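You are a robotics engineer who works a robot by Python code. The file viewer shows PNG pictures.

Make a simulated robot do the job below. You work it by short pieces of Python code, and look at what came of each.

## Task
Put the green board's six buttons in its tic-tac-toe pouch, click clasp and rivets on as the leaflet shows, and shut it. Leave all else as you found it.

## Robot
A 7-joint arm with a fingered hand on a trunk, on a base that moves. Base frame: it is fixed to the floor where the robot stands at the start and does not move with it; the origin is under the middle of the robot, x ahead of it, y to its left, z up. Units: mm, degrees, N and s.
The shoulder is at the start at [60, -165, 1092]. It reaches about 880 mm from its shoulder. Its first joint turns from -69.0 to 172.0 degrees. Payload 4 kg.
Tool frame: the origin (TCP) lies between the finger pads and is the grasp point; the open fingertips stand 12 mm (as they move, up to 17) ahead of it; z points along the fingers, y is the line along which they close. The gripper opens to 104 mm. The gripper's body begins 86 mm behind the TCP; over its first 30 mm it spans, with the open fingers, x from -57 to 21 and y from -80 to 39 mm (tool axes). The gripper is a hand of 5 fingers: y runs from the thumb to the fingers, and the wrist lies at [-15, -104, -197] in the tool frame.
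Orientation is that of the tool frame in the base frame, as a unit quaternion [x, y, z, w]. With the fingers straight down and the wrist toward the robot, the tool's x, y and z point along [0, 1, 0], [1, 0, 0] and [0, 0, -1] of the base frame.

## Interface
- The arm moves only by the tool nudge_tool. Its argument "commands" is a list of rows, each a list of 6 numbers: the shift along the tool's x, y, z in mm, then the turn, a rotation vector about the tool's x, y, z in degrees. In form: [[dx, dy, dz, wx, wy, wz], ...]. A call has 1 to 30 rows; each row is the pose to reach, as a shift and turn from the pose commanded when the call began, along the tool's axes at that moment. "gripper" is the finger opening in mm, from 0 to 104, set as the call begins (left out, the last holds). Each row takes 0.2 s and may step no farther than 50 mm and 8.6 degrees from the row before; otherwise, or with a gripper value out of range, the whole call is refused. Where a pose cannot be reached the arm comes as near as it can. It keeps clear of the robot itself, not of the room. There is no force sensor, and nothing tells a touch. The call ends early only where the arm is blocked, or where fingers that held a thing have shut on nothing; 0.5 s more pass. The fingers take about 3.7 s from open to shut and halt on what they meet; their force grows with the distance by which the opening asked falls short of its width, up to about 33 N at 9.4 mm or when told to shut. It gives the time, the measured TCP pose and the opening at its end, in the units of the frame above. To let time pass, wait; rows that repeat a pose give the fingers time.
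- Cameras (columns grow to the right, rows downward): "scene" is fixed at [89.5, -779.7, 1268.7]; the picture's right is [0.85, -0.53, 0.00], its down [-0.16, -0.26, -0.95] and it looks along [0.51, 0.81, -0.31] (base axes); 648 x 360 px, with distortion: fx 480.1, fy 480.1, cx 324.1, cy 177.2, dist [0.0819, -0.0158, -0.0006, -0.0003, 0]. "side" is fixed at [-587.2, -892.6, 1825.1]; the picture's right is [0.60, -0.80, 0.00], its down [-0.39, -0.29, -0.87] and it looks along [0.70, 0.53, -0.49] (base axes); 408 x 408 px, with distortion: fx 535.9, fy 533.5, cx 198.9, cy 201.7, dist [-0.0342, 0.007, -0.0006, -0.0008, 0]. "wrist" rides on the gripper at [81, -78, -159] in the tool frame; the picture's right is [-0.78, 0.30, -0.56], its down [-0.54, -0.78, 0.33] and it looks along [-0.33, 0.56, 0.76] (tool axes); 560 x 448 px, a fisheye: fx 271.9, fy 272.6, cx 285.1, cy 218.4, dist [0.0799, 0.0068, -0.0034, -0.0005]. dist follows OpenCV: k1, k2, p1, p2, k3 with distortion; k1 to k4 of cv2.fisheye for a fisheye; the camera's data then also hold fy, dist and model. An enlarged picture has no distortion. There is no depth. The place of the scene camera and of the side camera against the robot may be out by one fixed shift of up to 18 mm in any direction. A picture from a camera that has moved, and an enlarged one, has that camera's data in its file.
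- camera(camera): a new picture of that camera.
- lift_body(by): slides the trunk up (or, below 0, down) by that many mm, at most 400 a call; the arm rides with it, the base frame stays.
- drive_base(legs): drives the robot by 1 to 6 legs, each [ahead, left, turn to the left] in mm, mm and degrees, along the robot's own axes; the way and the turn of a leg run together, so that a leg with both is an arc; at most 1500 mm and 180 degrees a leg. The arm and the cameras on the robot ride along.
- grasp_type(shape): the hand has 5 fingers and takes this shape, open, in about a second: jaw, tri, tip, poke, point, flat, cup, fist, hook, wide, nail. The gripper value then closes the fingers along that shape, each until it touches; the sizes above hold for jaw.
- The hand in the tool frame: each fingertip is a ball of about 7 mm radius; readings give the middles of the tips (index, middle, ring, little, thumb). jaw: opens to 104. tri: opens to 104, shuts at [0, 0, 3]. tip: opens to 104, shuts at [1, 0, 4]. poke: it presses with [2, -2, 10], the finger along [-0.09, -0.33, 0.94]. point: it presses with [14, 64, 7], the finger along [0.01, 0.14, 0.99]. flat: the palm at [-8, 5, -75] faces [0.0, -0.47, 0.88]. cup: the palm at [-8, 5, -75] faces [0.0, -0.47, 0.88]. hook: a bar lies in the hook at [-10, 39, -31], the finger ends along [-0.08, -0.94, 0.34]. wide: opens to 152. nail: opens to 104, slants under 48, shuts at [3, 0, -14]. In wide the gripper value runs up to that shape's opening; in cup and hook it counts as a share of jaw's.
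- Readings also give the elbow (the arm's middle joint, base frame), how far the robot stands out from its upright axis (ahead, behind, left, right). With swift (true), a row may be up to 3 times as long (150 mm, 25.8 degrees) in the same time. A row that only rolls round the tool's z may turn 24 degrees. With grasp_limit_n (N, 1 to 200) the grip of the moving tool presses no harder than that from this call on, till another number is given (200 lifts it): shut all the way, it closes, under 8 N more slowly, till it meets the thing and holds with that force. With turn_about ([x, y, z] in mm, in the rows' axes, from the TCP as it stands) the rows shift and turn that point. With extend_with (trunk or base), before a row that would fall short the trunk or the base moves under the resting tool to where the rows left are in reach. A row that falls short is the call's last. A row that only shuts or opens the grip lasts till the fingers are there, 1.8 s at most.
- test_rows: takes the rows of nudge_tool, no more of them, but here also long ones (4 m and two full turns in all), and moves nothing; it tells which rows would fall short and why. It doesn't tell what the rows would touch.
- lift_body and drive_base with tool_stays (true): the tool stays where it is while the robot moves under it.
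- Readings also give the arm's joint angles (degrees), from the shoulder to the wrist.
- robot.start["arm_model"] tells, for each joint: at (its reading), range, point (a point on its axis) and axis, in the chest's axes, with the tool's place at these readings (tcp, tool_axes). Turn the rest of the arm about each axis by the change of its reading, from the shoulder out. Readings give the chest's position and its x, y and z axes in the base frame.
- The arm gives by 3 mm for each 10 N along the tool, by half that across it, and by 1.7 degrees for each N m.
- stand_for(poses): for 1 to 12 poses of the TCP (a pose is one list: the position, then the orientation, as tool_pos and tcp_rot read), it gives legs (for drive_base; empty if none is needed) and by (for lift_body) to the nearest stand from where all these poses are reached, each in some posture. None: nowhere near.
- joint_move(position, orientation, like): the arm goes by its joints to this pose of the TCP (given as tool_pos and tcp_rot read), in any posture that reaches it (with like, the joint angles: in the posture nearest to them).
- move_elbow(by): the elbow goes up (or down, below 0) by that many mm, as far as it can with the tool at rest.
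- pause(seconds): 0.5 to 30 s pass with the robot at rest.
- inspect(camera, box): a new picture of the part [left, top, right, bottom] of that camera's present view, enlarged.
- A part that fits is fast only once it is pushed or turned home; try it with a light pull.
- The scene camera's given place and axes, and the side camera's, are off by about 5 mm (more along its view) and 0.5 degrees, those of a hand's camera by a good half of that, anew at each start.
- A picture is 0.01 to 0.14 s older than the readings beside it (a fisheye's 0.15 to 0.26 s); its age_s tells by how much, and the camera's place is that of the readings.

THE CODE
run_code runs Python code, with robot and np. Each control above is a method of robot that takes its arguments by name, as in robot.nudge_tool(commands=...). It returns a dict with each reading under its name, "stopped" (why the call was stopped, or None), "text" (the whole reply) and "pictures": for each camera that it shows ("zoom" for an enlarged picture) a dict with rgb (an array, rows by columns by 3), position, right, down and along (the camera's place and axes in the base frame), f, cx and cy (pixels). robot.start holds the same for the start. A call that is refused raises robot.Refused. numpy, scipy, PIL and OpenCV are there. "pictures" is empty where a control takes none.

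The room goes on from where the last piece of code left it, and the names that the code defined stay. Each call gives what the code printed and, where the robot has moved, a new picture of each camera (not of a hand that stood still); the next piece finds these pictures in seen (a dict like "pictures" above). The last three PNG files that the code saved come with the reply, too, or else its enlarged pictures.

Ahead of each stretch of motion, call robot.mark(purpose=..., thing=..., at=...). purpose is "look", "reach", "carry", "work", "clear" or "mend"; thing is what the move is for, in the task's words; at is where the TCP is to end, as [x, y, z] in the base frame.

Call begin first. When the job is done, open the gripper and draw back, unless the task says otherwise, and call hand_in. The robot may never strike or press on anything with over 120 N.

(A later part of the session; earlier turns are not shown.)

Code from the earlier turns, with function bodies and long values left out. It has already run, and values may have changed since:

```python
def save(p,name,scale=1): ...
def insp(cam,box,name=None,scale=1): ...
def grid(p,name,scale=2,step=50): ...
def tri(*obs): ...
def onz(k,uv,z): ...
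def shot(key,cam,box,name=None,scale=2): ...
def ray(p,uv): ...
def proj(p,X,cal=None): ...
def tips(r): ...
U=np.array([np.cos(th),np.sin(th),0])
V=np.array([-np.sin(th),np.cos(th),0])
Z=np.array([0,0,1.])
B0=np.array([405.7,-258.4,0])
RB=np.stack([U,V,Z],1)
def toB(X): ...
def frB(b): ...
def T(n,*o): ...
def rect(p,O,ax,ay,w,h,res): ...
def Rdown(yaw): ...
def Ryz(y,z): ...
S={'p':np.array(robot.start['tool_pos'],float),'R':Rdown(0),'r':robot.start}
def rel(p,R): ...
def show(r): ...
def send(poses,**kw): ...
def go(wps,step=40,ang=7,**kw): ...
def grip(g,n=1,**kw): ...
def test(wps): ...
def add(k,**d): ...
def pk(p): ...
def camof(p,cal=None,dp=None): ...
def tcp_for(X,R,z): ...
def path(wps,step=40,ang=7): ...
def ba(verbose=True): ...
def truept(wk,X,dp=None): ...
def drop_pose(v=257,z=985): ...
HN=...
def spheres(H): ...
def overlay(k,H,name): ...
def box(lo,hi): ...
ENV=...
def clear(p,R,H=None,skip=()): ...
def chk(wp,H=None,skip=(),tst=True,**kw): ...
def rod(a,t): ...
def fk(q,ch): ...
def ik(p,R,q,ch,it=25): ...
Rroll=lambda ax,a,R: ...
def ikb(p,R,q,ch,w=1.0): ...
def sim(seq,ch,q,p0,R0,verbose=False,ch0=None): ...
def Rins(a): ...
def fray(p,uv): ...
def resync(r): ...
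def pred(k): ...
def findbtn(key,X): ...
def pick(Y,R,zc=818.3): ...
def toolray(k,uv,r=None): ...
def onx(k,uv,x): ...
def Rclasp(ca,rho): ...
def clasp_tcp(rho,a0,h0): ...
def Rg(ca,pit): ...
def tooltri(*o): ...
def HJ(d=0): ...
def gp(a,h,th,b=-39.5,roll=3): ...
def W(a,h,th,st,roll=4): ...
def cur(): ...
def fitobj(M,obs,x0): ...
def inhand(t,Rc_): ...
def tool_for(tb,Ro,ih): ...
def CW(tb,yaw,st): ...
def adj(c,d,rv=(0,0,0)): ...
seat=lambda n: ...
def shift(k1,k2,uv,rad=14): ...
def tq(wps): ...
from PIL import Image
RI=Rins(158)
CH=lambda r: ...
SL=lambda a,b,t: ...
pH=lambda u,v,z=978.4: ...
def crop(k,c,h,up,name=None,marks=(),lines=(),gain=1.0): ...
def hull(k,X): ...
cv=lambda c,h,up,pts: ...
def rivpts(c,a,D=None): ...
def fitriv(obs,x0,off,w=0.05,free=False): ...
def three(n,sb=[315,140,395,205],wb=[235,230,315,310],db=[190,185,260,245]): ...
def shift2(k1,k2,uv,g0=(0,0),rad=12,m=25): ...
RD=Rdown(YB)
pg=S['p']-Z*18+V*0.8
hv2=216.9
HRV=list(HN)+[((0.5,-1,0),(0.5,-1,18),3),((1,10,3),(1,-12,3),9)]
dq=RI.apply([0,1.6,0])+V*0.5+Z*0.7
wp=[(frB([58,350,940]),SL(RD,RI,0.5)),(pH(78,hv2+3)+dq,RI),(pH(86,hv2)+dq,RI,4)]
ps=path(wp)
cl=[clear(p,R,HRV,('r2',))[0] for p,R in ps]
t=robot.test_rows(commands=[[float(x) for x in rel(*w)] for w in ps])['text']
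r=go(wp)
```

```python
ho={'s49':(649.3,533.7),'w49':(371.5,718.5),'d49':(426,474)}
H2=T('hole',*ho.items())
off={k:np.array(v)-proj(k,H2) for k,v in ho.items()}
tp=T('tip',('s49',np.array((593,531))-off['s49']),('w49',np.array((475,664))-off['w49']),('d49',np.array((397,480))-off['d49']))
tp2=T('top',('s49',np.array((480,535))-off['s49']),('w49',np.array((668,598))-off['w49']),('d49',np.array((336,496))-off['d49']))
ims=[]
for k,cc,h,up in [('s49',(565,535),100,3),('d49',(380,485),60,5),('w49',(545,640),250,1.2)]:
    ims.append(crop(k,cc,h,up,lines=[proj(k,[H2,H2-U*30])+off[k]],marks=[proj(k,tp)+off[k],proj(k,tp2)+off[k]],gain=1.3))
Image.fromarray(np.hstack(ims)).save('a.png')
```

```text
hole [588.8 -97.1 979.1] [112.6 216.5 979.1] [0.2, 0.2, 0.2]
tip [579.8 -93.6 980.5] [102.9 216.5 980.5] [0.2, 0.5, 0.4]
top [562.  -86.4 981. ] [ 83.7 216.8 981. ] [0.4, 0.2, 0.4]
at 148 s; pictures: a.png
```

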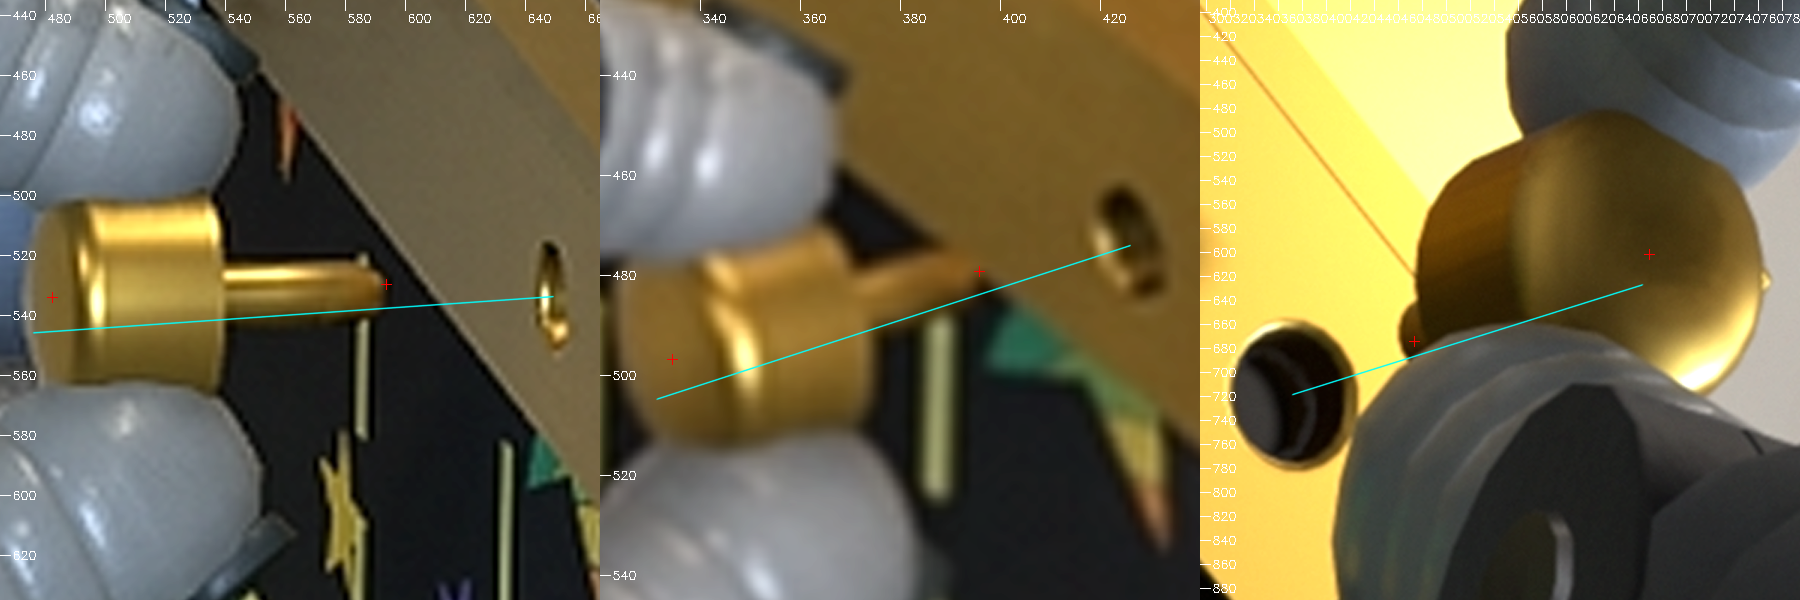

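```python
p0=S['p'].copy()
r=go([(p0+U*6-Z*1.2,RI,4),(p0+U*16.6-Z*1.2,RI,2.5)])
three(50)
for uv in [(928,103),(730,275),(950,626),(510,395)]: print(shift('s49','s50',uv))
```

```text
t 149.1 stopped None pos [578.5, -91.9, 978.8] B [101.1 217.6 978.8] err [-1.3  0.7 -0.8] rot err [-0.11 -0.34 -0.03] grip 6.5
 tips [[1.2, 10.3, 4.7], [-7.6, -2.3, -58.6], [-25.2, -4.2, -65.9], [-36.9, -5.7, -70.8], [0.3, -12.2, 3.2]] 
 q [-47.1, 45.8, 31.2, 121.2, -90.3, -49.8, 106.6] elbow [88.4, -202.4, 923.3] chest [0.8, 210.1, 1092.5]
(array([0.5, 0. ]), 1.0)
(array([0.25, 0.  ]), 0.99)
(array([0.5, 0. ]), 1.0)
(array([ 0. , -0.5]), 0.89)
at 149 s; pictures: scene, wrist, side, a.png, c.png, b.png
```

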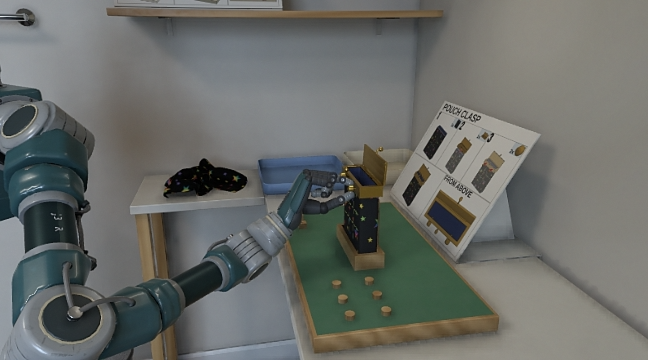

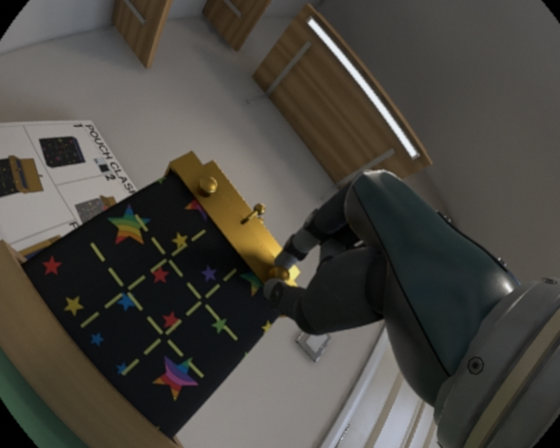

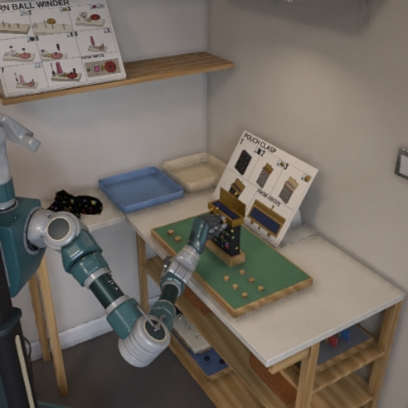

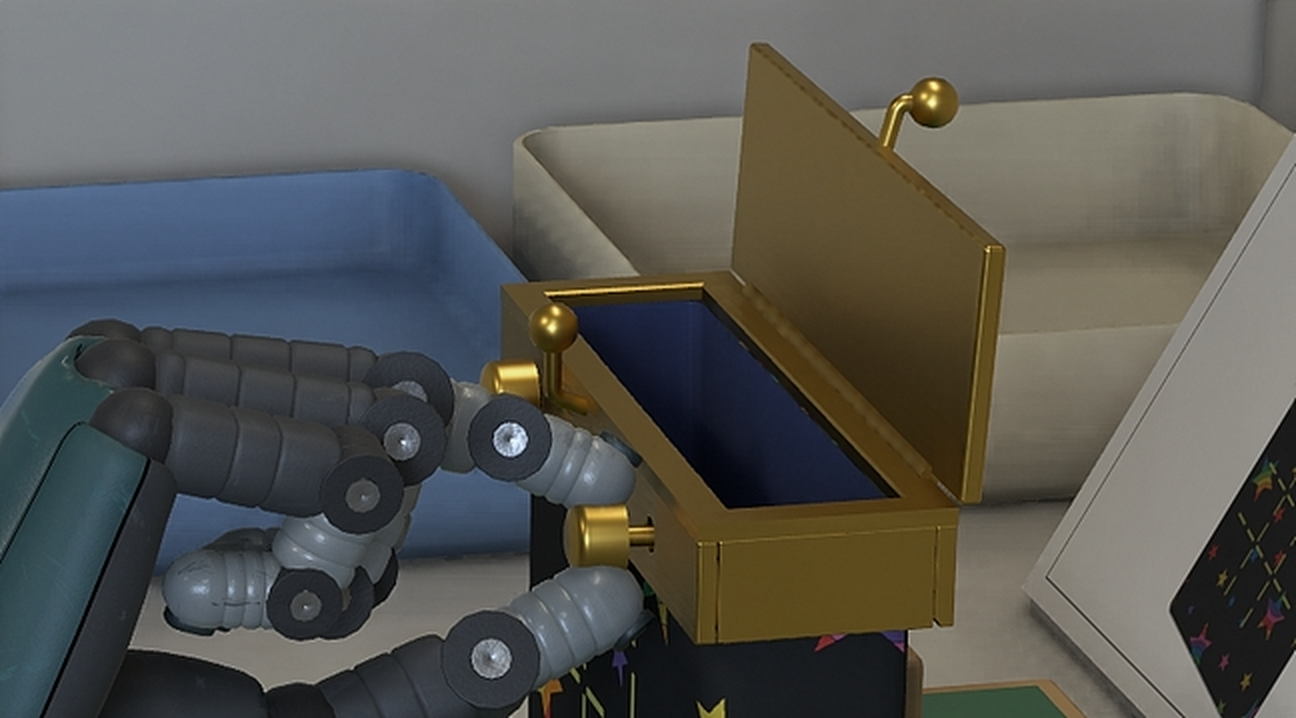

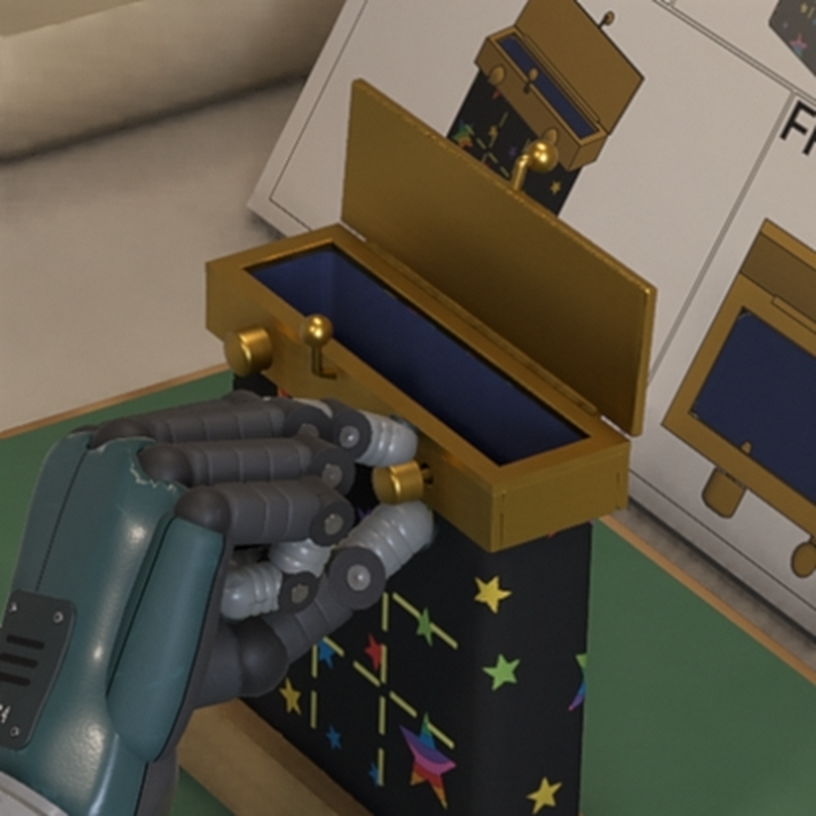

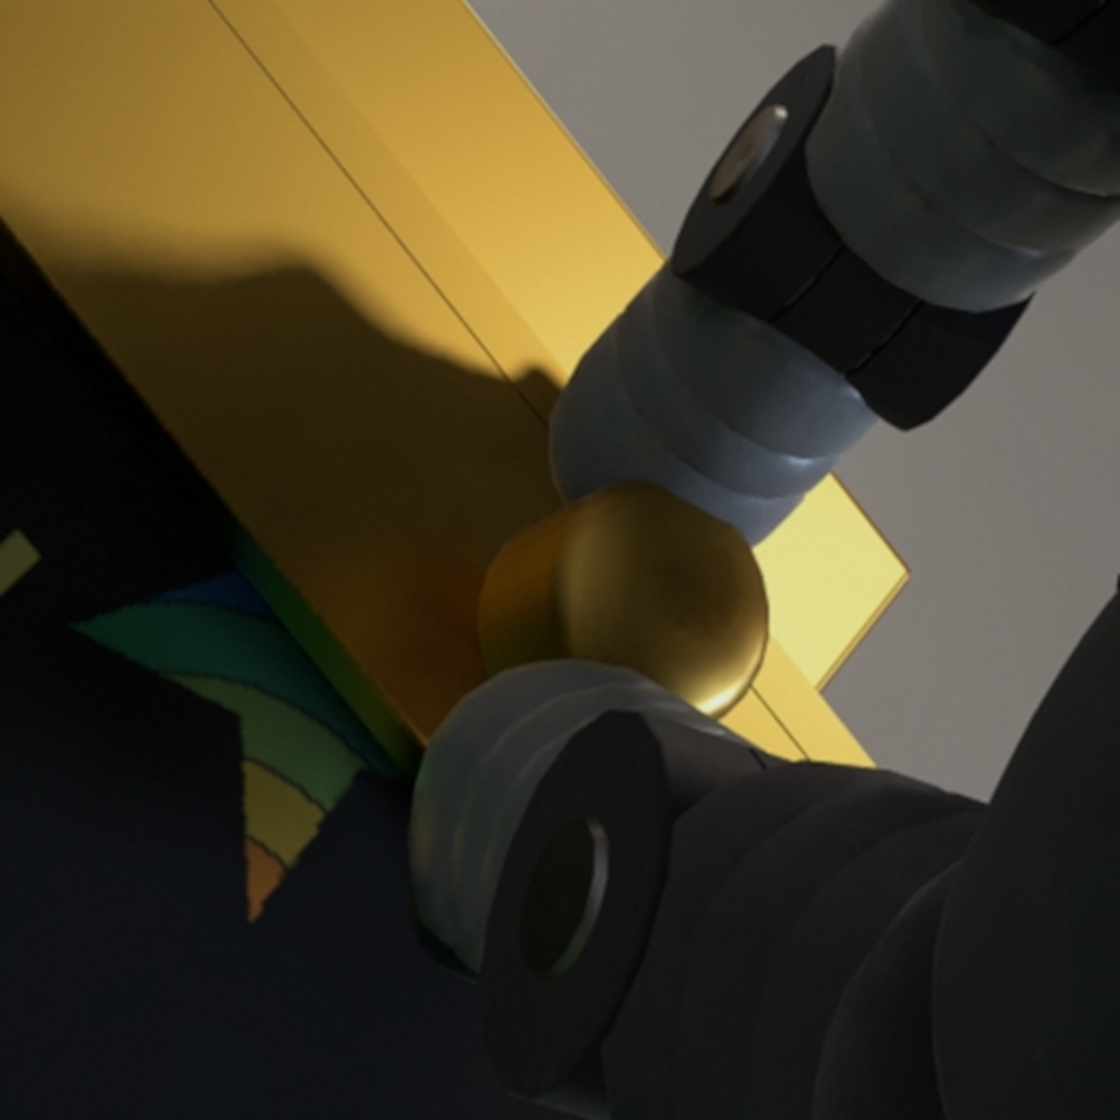

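```python
robot.mark(purpose='work',thing='click the second rivet into the clasp',at=[float(x) for x in S['p']+U*2])
r=go([(S['p']+U*1.8+Z*0.5+V*0.1,RI,1.8)])
three(51)
for uv in [(928,103),(730,275),(950,626)]: print(shift('s49','s51',uv))
print('head',shift('s50','s51',(600,535),12))
Image.fromarray(np.hstack([crop(k,(615,530),100,4,gain=1.5) for k in ('s50','s51')])).save('c.png')
```

```text
t 149.8 stopped None pos [578.4, -91.7, 981.1] B [100.9 217.8 981.1] err [-3.2  1.5  1. ] rot err [-0.19 -0.38  0.03] grip 6.5
 tips [[0.7, 8.6, 3.2], [-7.6, -2.3, -58.6], [-25.2, -4.2, -65.9], [-36.9, -5.7, -70.8], [0.3, -12.2, 3.2]] 
 q [-47.0, 46.0, 31.3, 121.0, -90.2, -49.6, 106.8] elbow [89.0, -206.2, 925.4] chest [-0.1, 210.0, 1093.9]
(array([7.25, 1.25]), 0.99)
(array([2.75, 0.25]), 0.98)
(array([2.  , 0.25]), 0.99)
head (array([ 6. , -3.5]), 1.0)
at 150 s; pictures: scene, wrist, side, a.png, b.png, c.png
```

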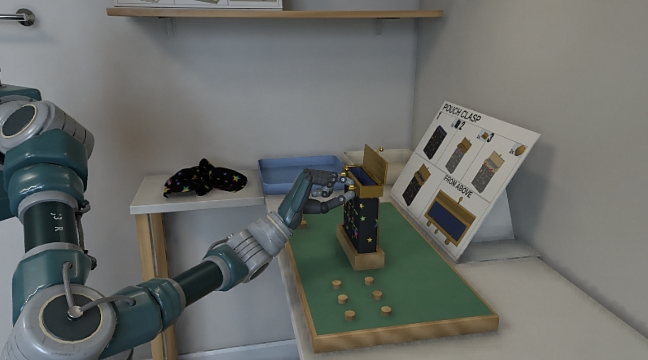

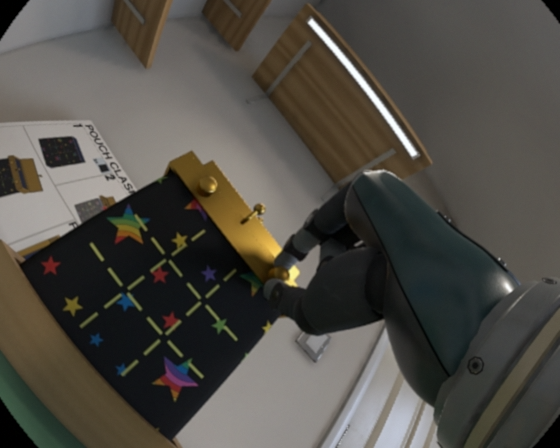

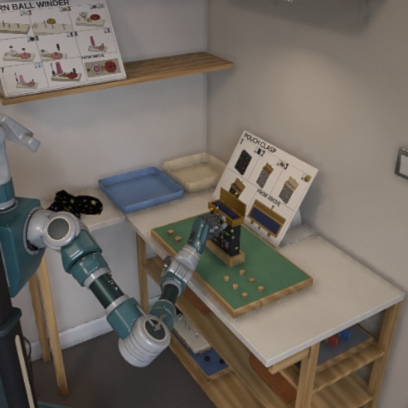

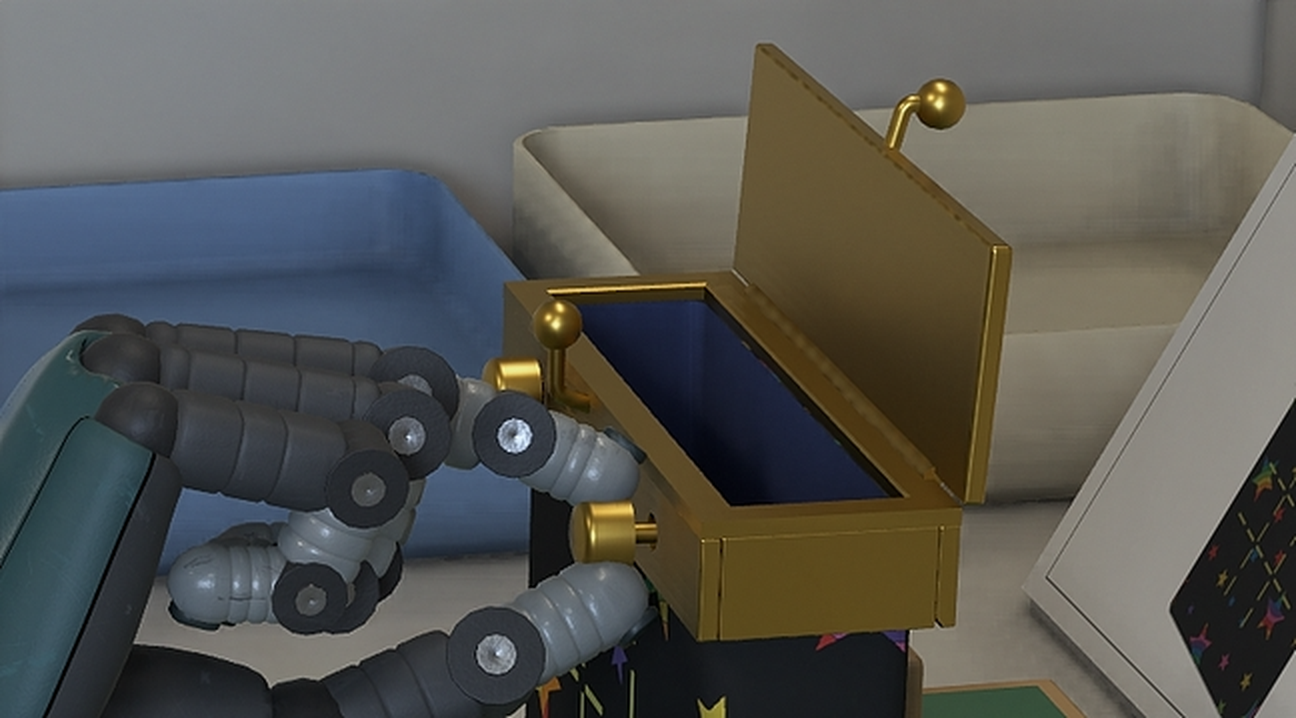

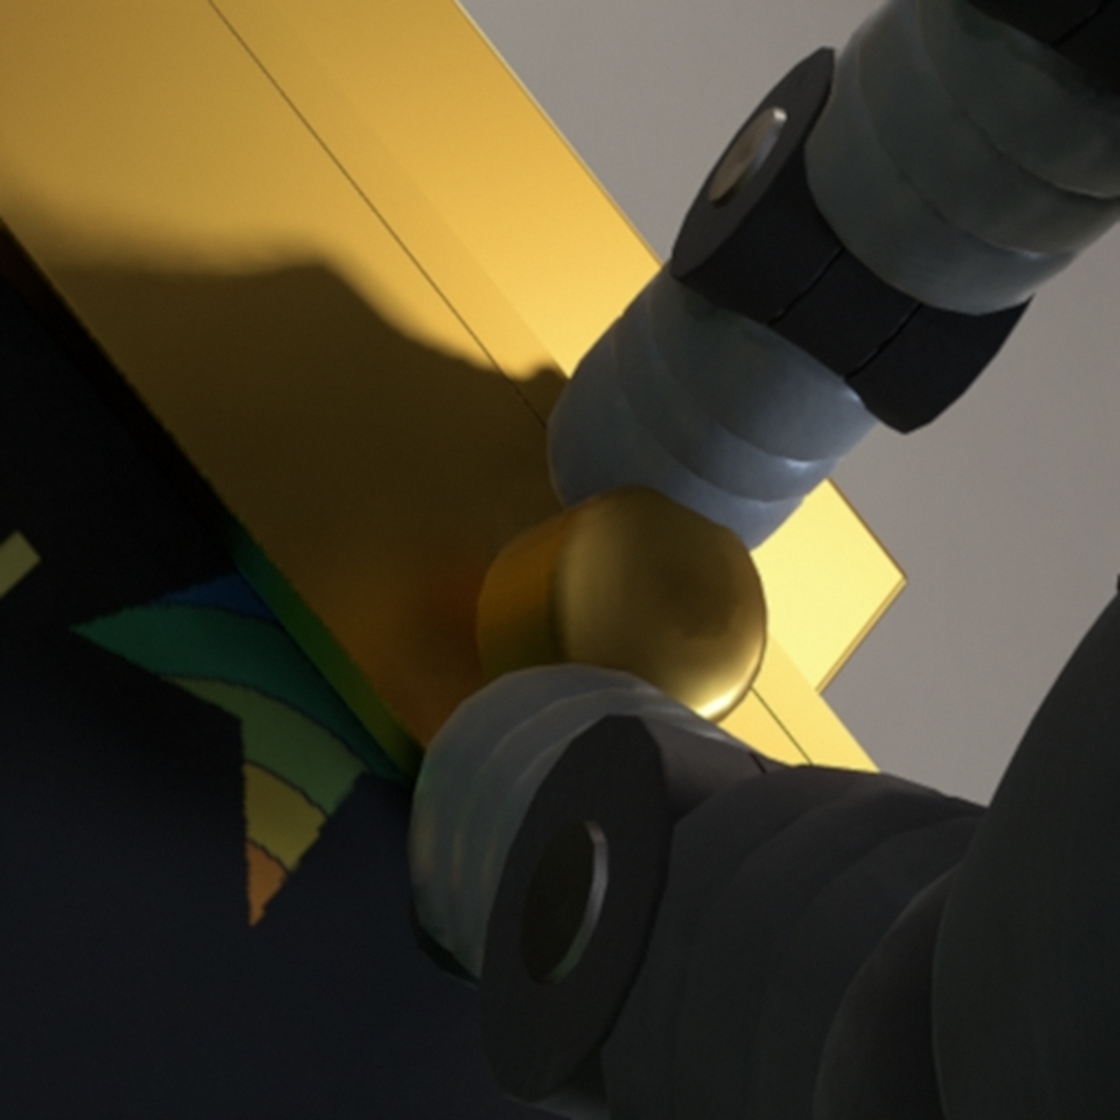

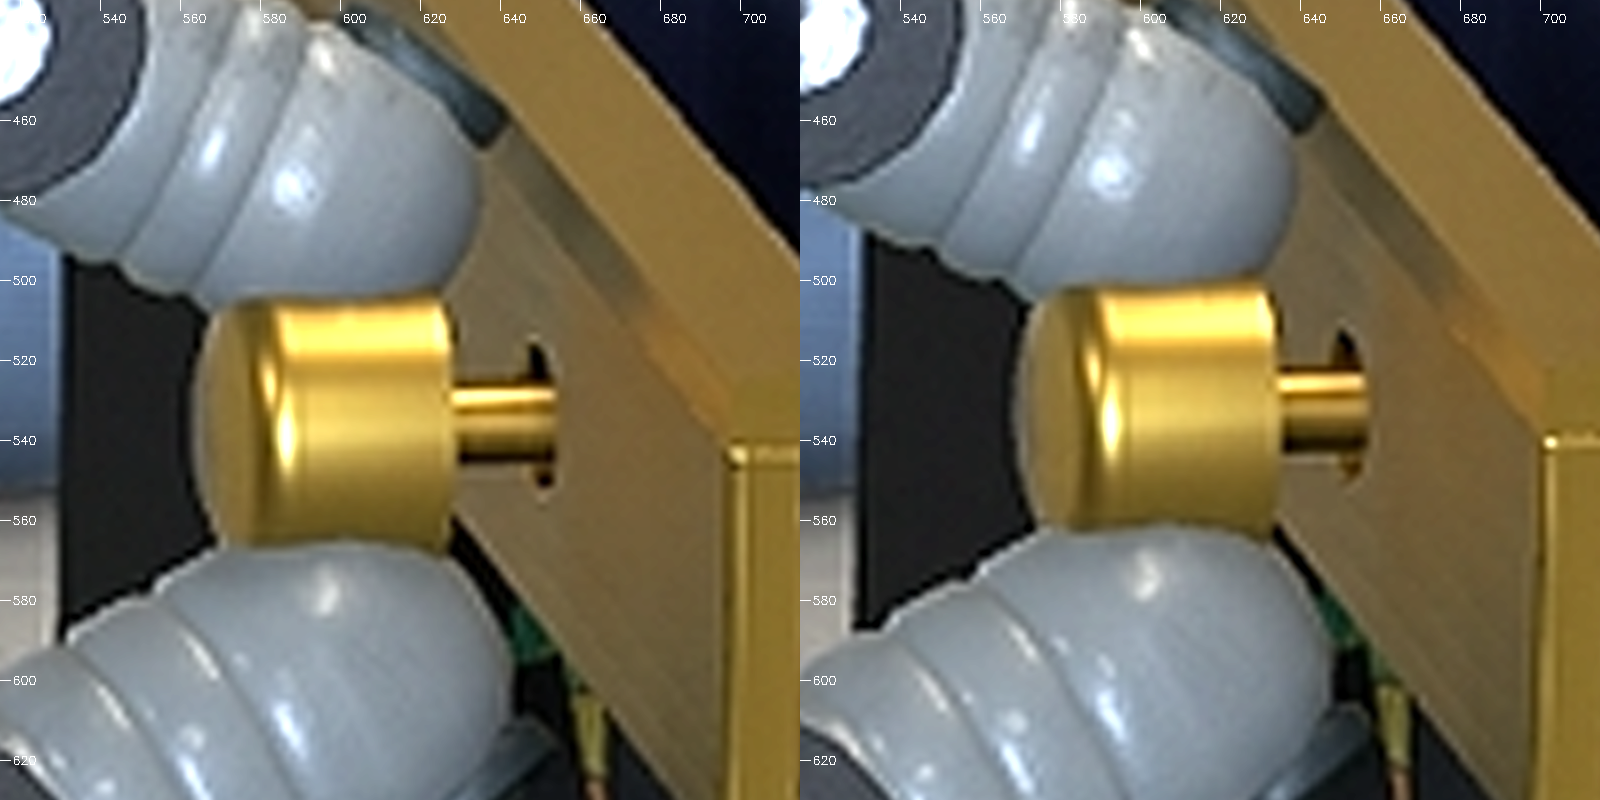

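```python
ct=np.array([1.3,-0.7,13.]);c=S['p']+RI.apply(ct)
R2=Rroll(V,-2.5,Rins(172))
print((R2.apply([0,0,1])@RB).round(3),(R2.apply([0,1,0])@RB).round(3))
poses=[]
for t in (1/3,2/3,1):
    Rt=SL(RI,R2,t);poses.append((c+U*0.9*t-Rt.apply(ct),Rt))
t=robot.test_rows(commands=[[float(x) for x in rel(*w)] for w in poses])['text'];print(t[:40]);assert 'every row' in t
assert (R2.apply([0,0,1])@RB)[2]>0
r=send(poses)
three(52)
for uv in [(928,103),(730,275),(950,626)]: print(shift('s49','s52',uv))
print('head',shift('s51','s52',(606,532),12))
Image.fromarray(np.hstack([crop(k,(615,530),100,4,gain=1.5) for k in ('s51','s52')])).save('c.png')
```

```text
[0.999 0.    0.044] [-0.043  0.139  0.989]
every row is in reach
fingertips at the 
t 150.9 stopped None pos [579.2, -91.1, 978.9] B [101.4 218.6 978.9] err [-3.1  2.6 -0.4] rot err [-0.22  0.07  0.23] grip 6.5
 tips [[1.1, 8.6, 4.1], [-7.6, -2.3, -58.6], [-25.2, -4.2, -65.9], [-36.9, -5.7, -70.8], [-1.9, -12.1, 2.3]] 
 q [-38.7, 43.4, 24.8, 118.6, -92.4, -56.6, 114.9] elbow [102.3, -185.9, 895.3] chest [-0.2, 210.5, 1093.9]
(array([10.75,  2.75]), 0.98)
(array([3.75, 1.  ]), 0.96)
(array([2.5, 1.5]), 0.99)
head (array([3.  , 2.25]), 0.99)
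at 151 s; pictures: scene, wrist, side, a.png, b.png, c.png
```

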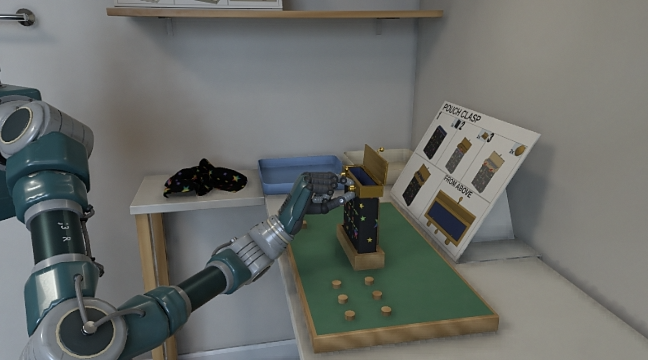

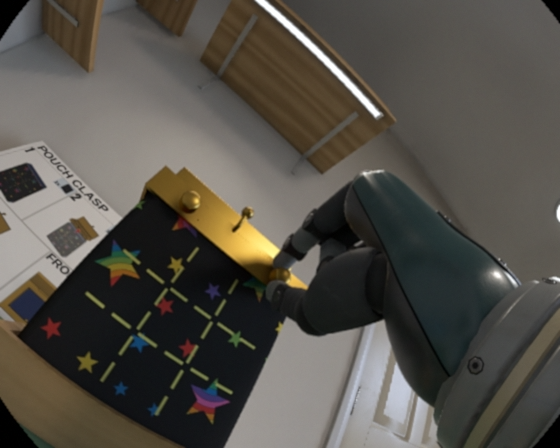

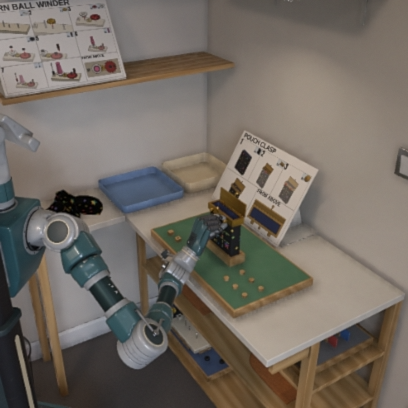

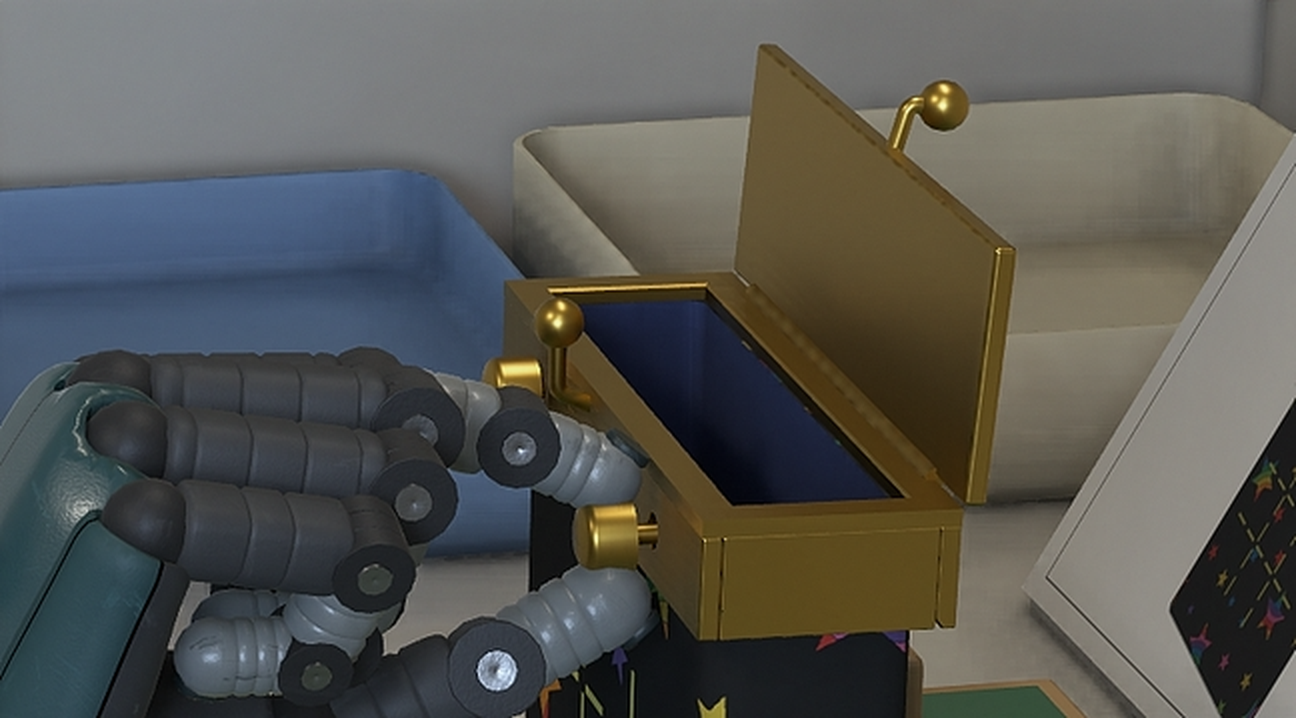

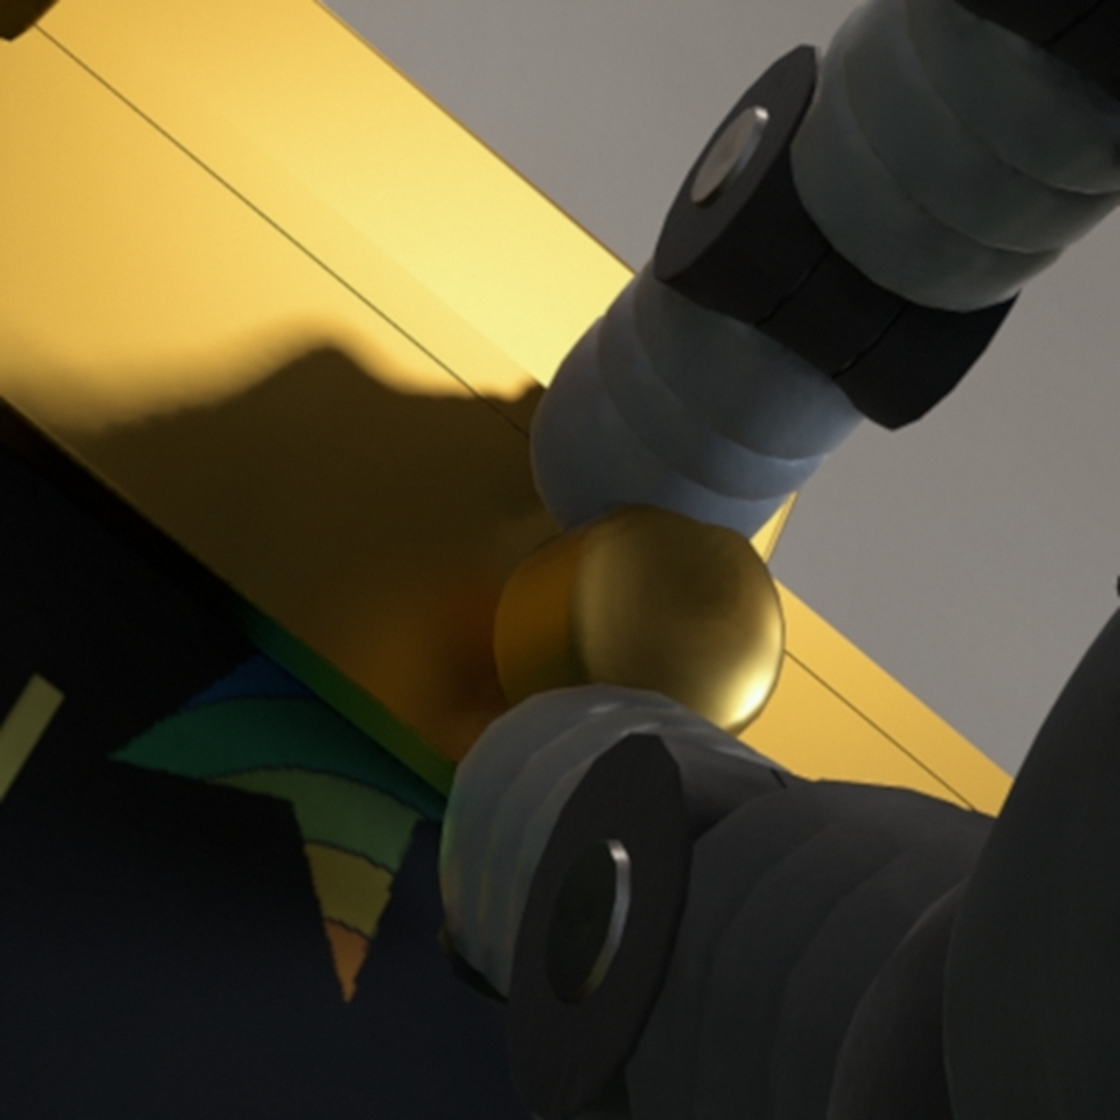

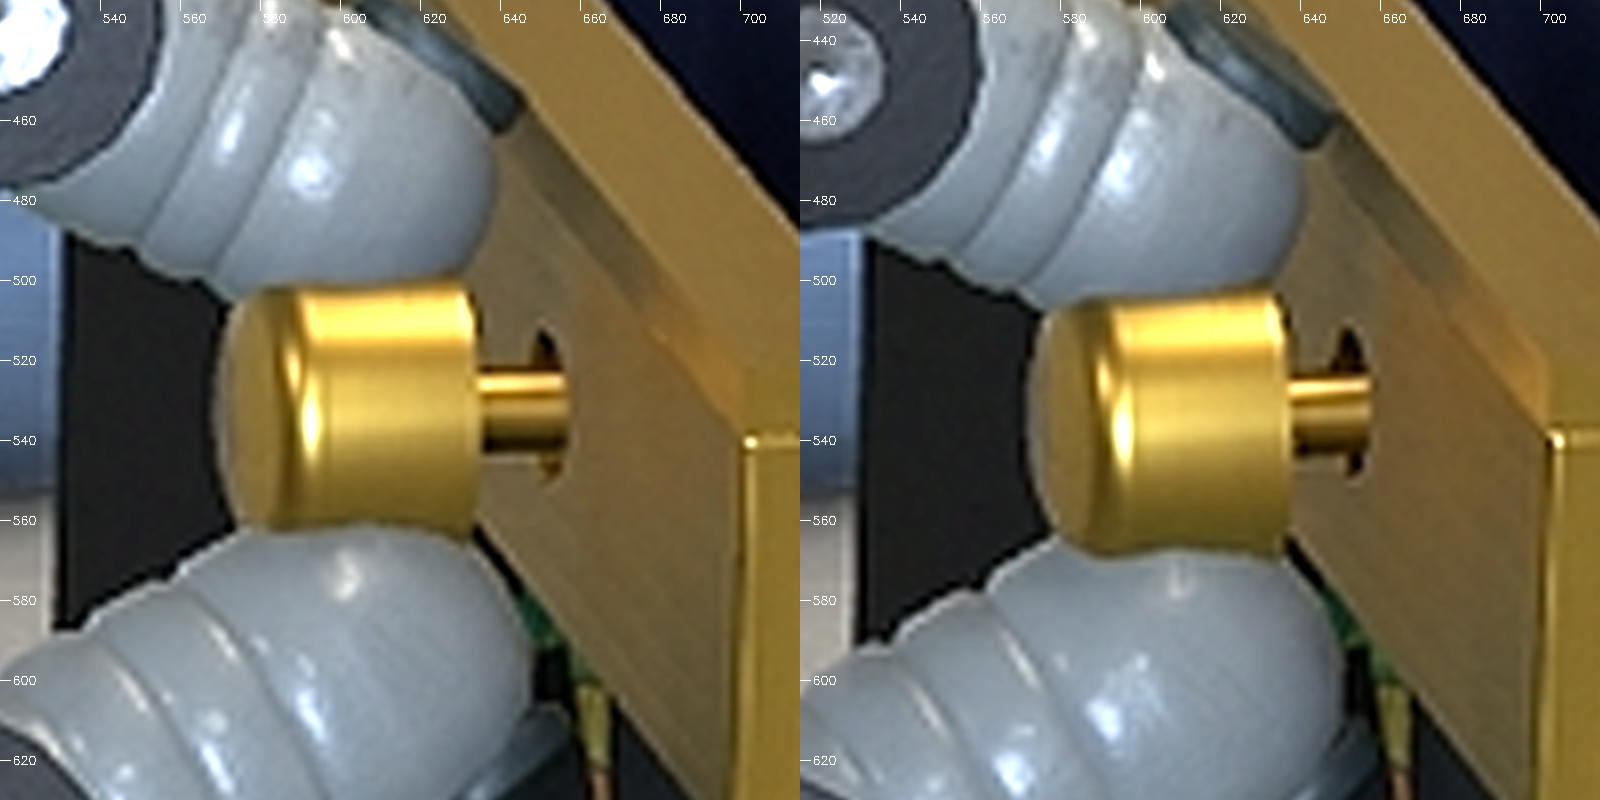

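```python
print(toB(S['p']))
r=go([(S['p']-U*1.7,R2,2)])
r=grip(19,1)
q2=frB([87.5,216.3,979.8])
r=go([(q2,R2,5)])
three(53)
for uv in [(928,103),(730,275),(950,626)]: print(shift('s49','s53',uv))
```

```text
[105.3 217.3 979.3]
t 151.3 stopped None pos [579.0, -92.7, 979.6] B [101.8 217.1 979.6] err [-1.7  0.4  0.3] rot err [-0.21  0.05  0.01] grip 6.5
 tips [[1.1, 8.6, 4.1], [-7.6, -2.3, -58.6], [-25.2, -4.2, -65.9], [-36.9, -5.7, -70.8], [-0.2, -12.7, 3.1]] 
 q [-38.9, 43.3, 25.0, 118.7, -92.4, -56.5, 114.9] elbow [99.6, -187.3, 896.3] chest [0.3, 210.2, 1093.9]
t 152.9 stopped None pos [580.0, -92.9, 979.1] B [102.8 217.2 979.1] err [-0.7  0.2 -0.2] rot err [-0.02  0.18 -0.18] grip 19.3
 tips [[-0.3, 17.5, 4.2], [-9.2, -4.3, -49.9], [-24.8, -6.1, -56.8], [-35.8, -8.5, -63.0], [-0.3, -17.8, 3.2]] 
 q [-38.7, 43.2, 24.9, 118.7, -92.2, -56.5, 114.6] elbow [100.4, -184.4, 893.3] chest [0.8, 209.3, 1092.4]
t 154.1 stopped None pos [564.4, -89.1, 980.9] B [ 86.9 215.2 980.9] err [-0.9 -0.9  1.1] rot err [-0.02  0.18 -0.18] grip 19.2
 tips [[-0.3, 17.5, 4.2], [-9.5, -3.9, -46.9], [-24.5, -6.8, -55.9], [-36.2, -9.9, -61.9], [-0.3, -17.8, 3.2]] 
 q [-40.8, 41.7, 25.5, 121.3, -92.9, -56.8, 113.9] elbow [86.8, -183.7, 894.3] chest [0.5, 209.4, 1092.4]
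(array([-7.25,  0.75]), 0.99)
(array([-7.5,  1. ]), 0.98)
(array([-7.  ,  1.25]), 0.98)
at 154 s; pictures: scene, wrist, side, a.png, c.png, b.png
```

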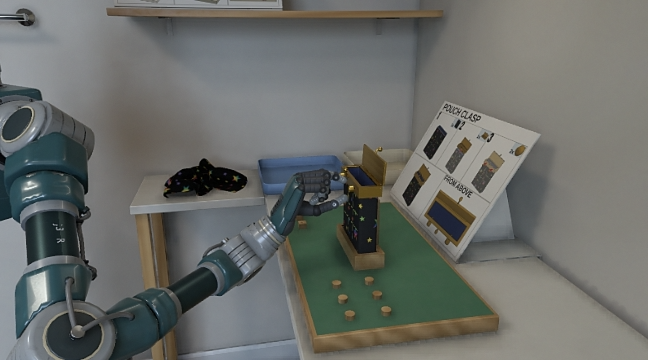

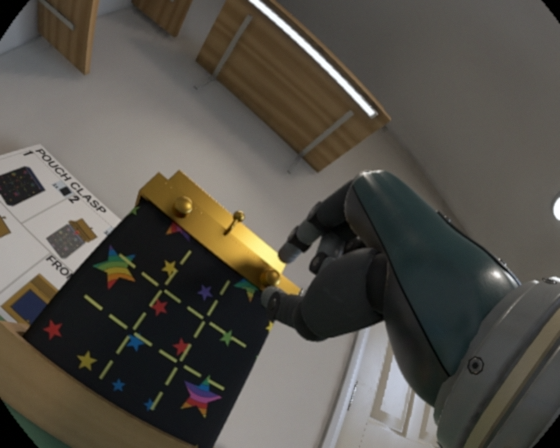

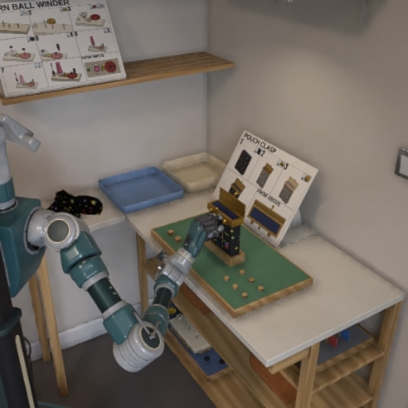

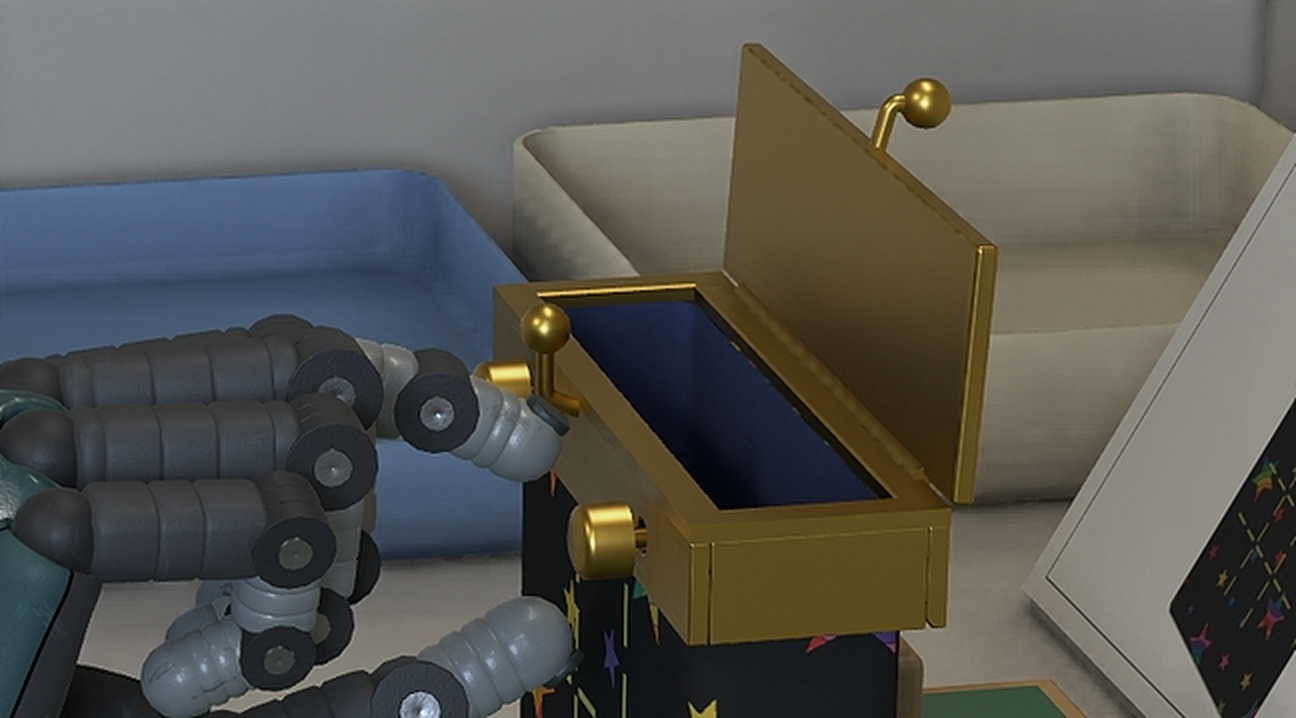

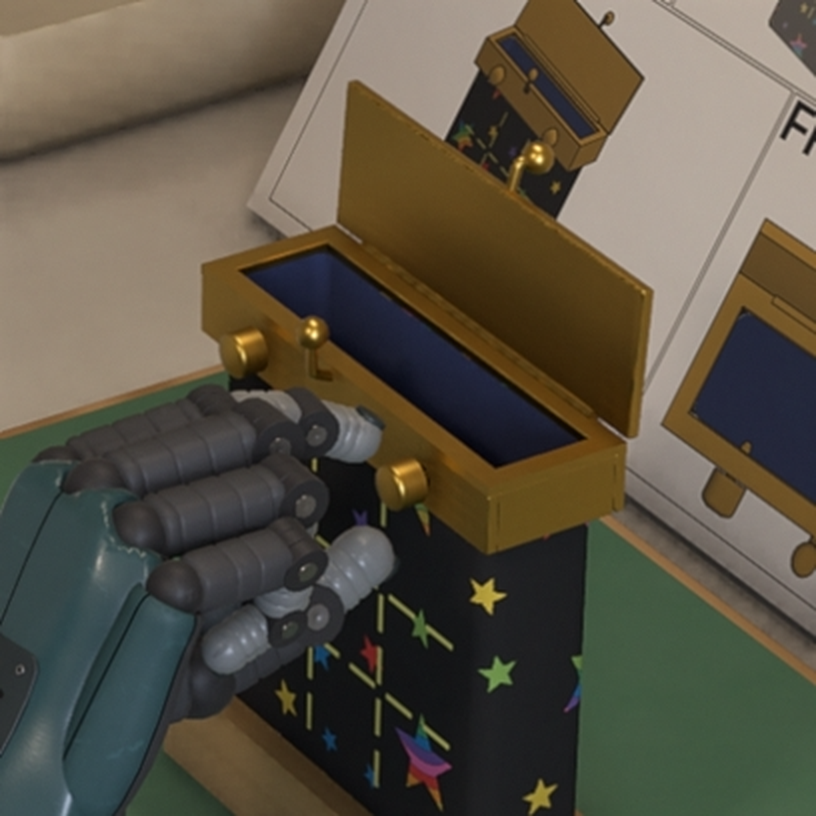

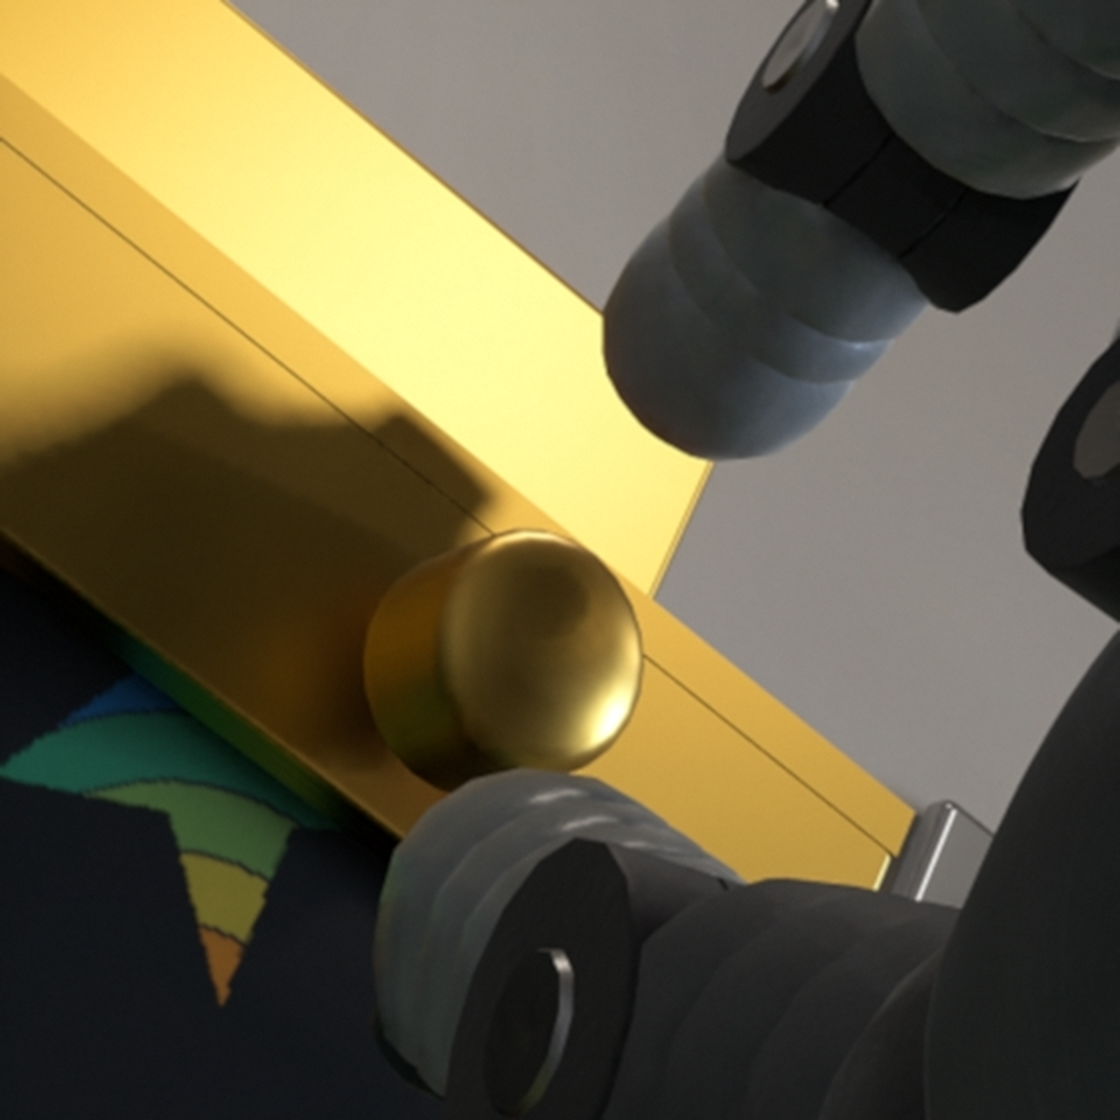

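```python
q3=frB([101.2,216.3,979.8])
robot.mark(purpose='work',thing='press the second rivet home',at=[float(x) for x in q3])
r=grip(0,1,grasp_limit_n=12)
r=go([(q3,R2,2.3)])
three(54)
for uv in [(928,103),(730,275),(950,626)]: print(shift('s49','s54',uv))
Image.fromarray(crop('s54',(580,470),130,4,gain=1.5)).save('c.png')
```

```text
t 155.4 stopped None pos [564.8, -89.2, 980.7] B [ 87.3 215.2 980.7] err [-0.5 -1.   0.9] rot err [-0.02  0.18 -0.18] grip 0.0
 tips [[1.9, 4.1, 3.7], [-9.8, -3.3, -49.8], [-25.1, -7.0, -57.5], [-36.7, -8.0, -62.6], [-0.1, -6.9, 3.2]] 
 q [-40.8, 41.7, 25.5, 121.3, -92.9, -56.8, 114.0] elbow [85.6, -182.7, 894.1] chest [0.6, 209.4, 1092.4]
t 157.1 stopped None pos [571.6, -91.3, 980.0] B [ 94.4 215.7 980. ] err [-6.5  1.9  0.2] rot err [-0.1   0.04  0.12] grip 0.0
 tips [[2.6, 3.2, 3.6], [-8.4, -3.2, -54.6], [-24.8, -4.9, -62.5], [-35.8, -7.4, -67.9], [-1.6, -7.4, 2.7]] 
 q [-40.1, 43.4, 25.2, 119.7, -92.0, -57.2, 114.5] elbow [92.4, -187.0, 897.5] chest [0.3, 210.5, 1092.0]
(array([8.75, 1.25]), 0.99)
(array([3.5 , 0.25]), 0.98)
(array([4.5 , 0.25]), 0.99)
at 157 s; pictures: scene, wrist, side, a.png, b.png, c.png
```

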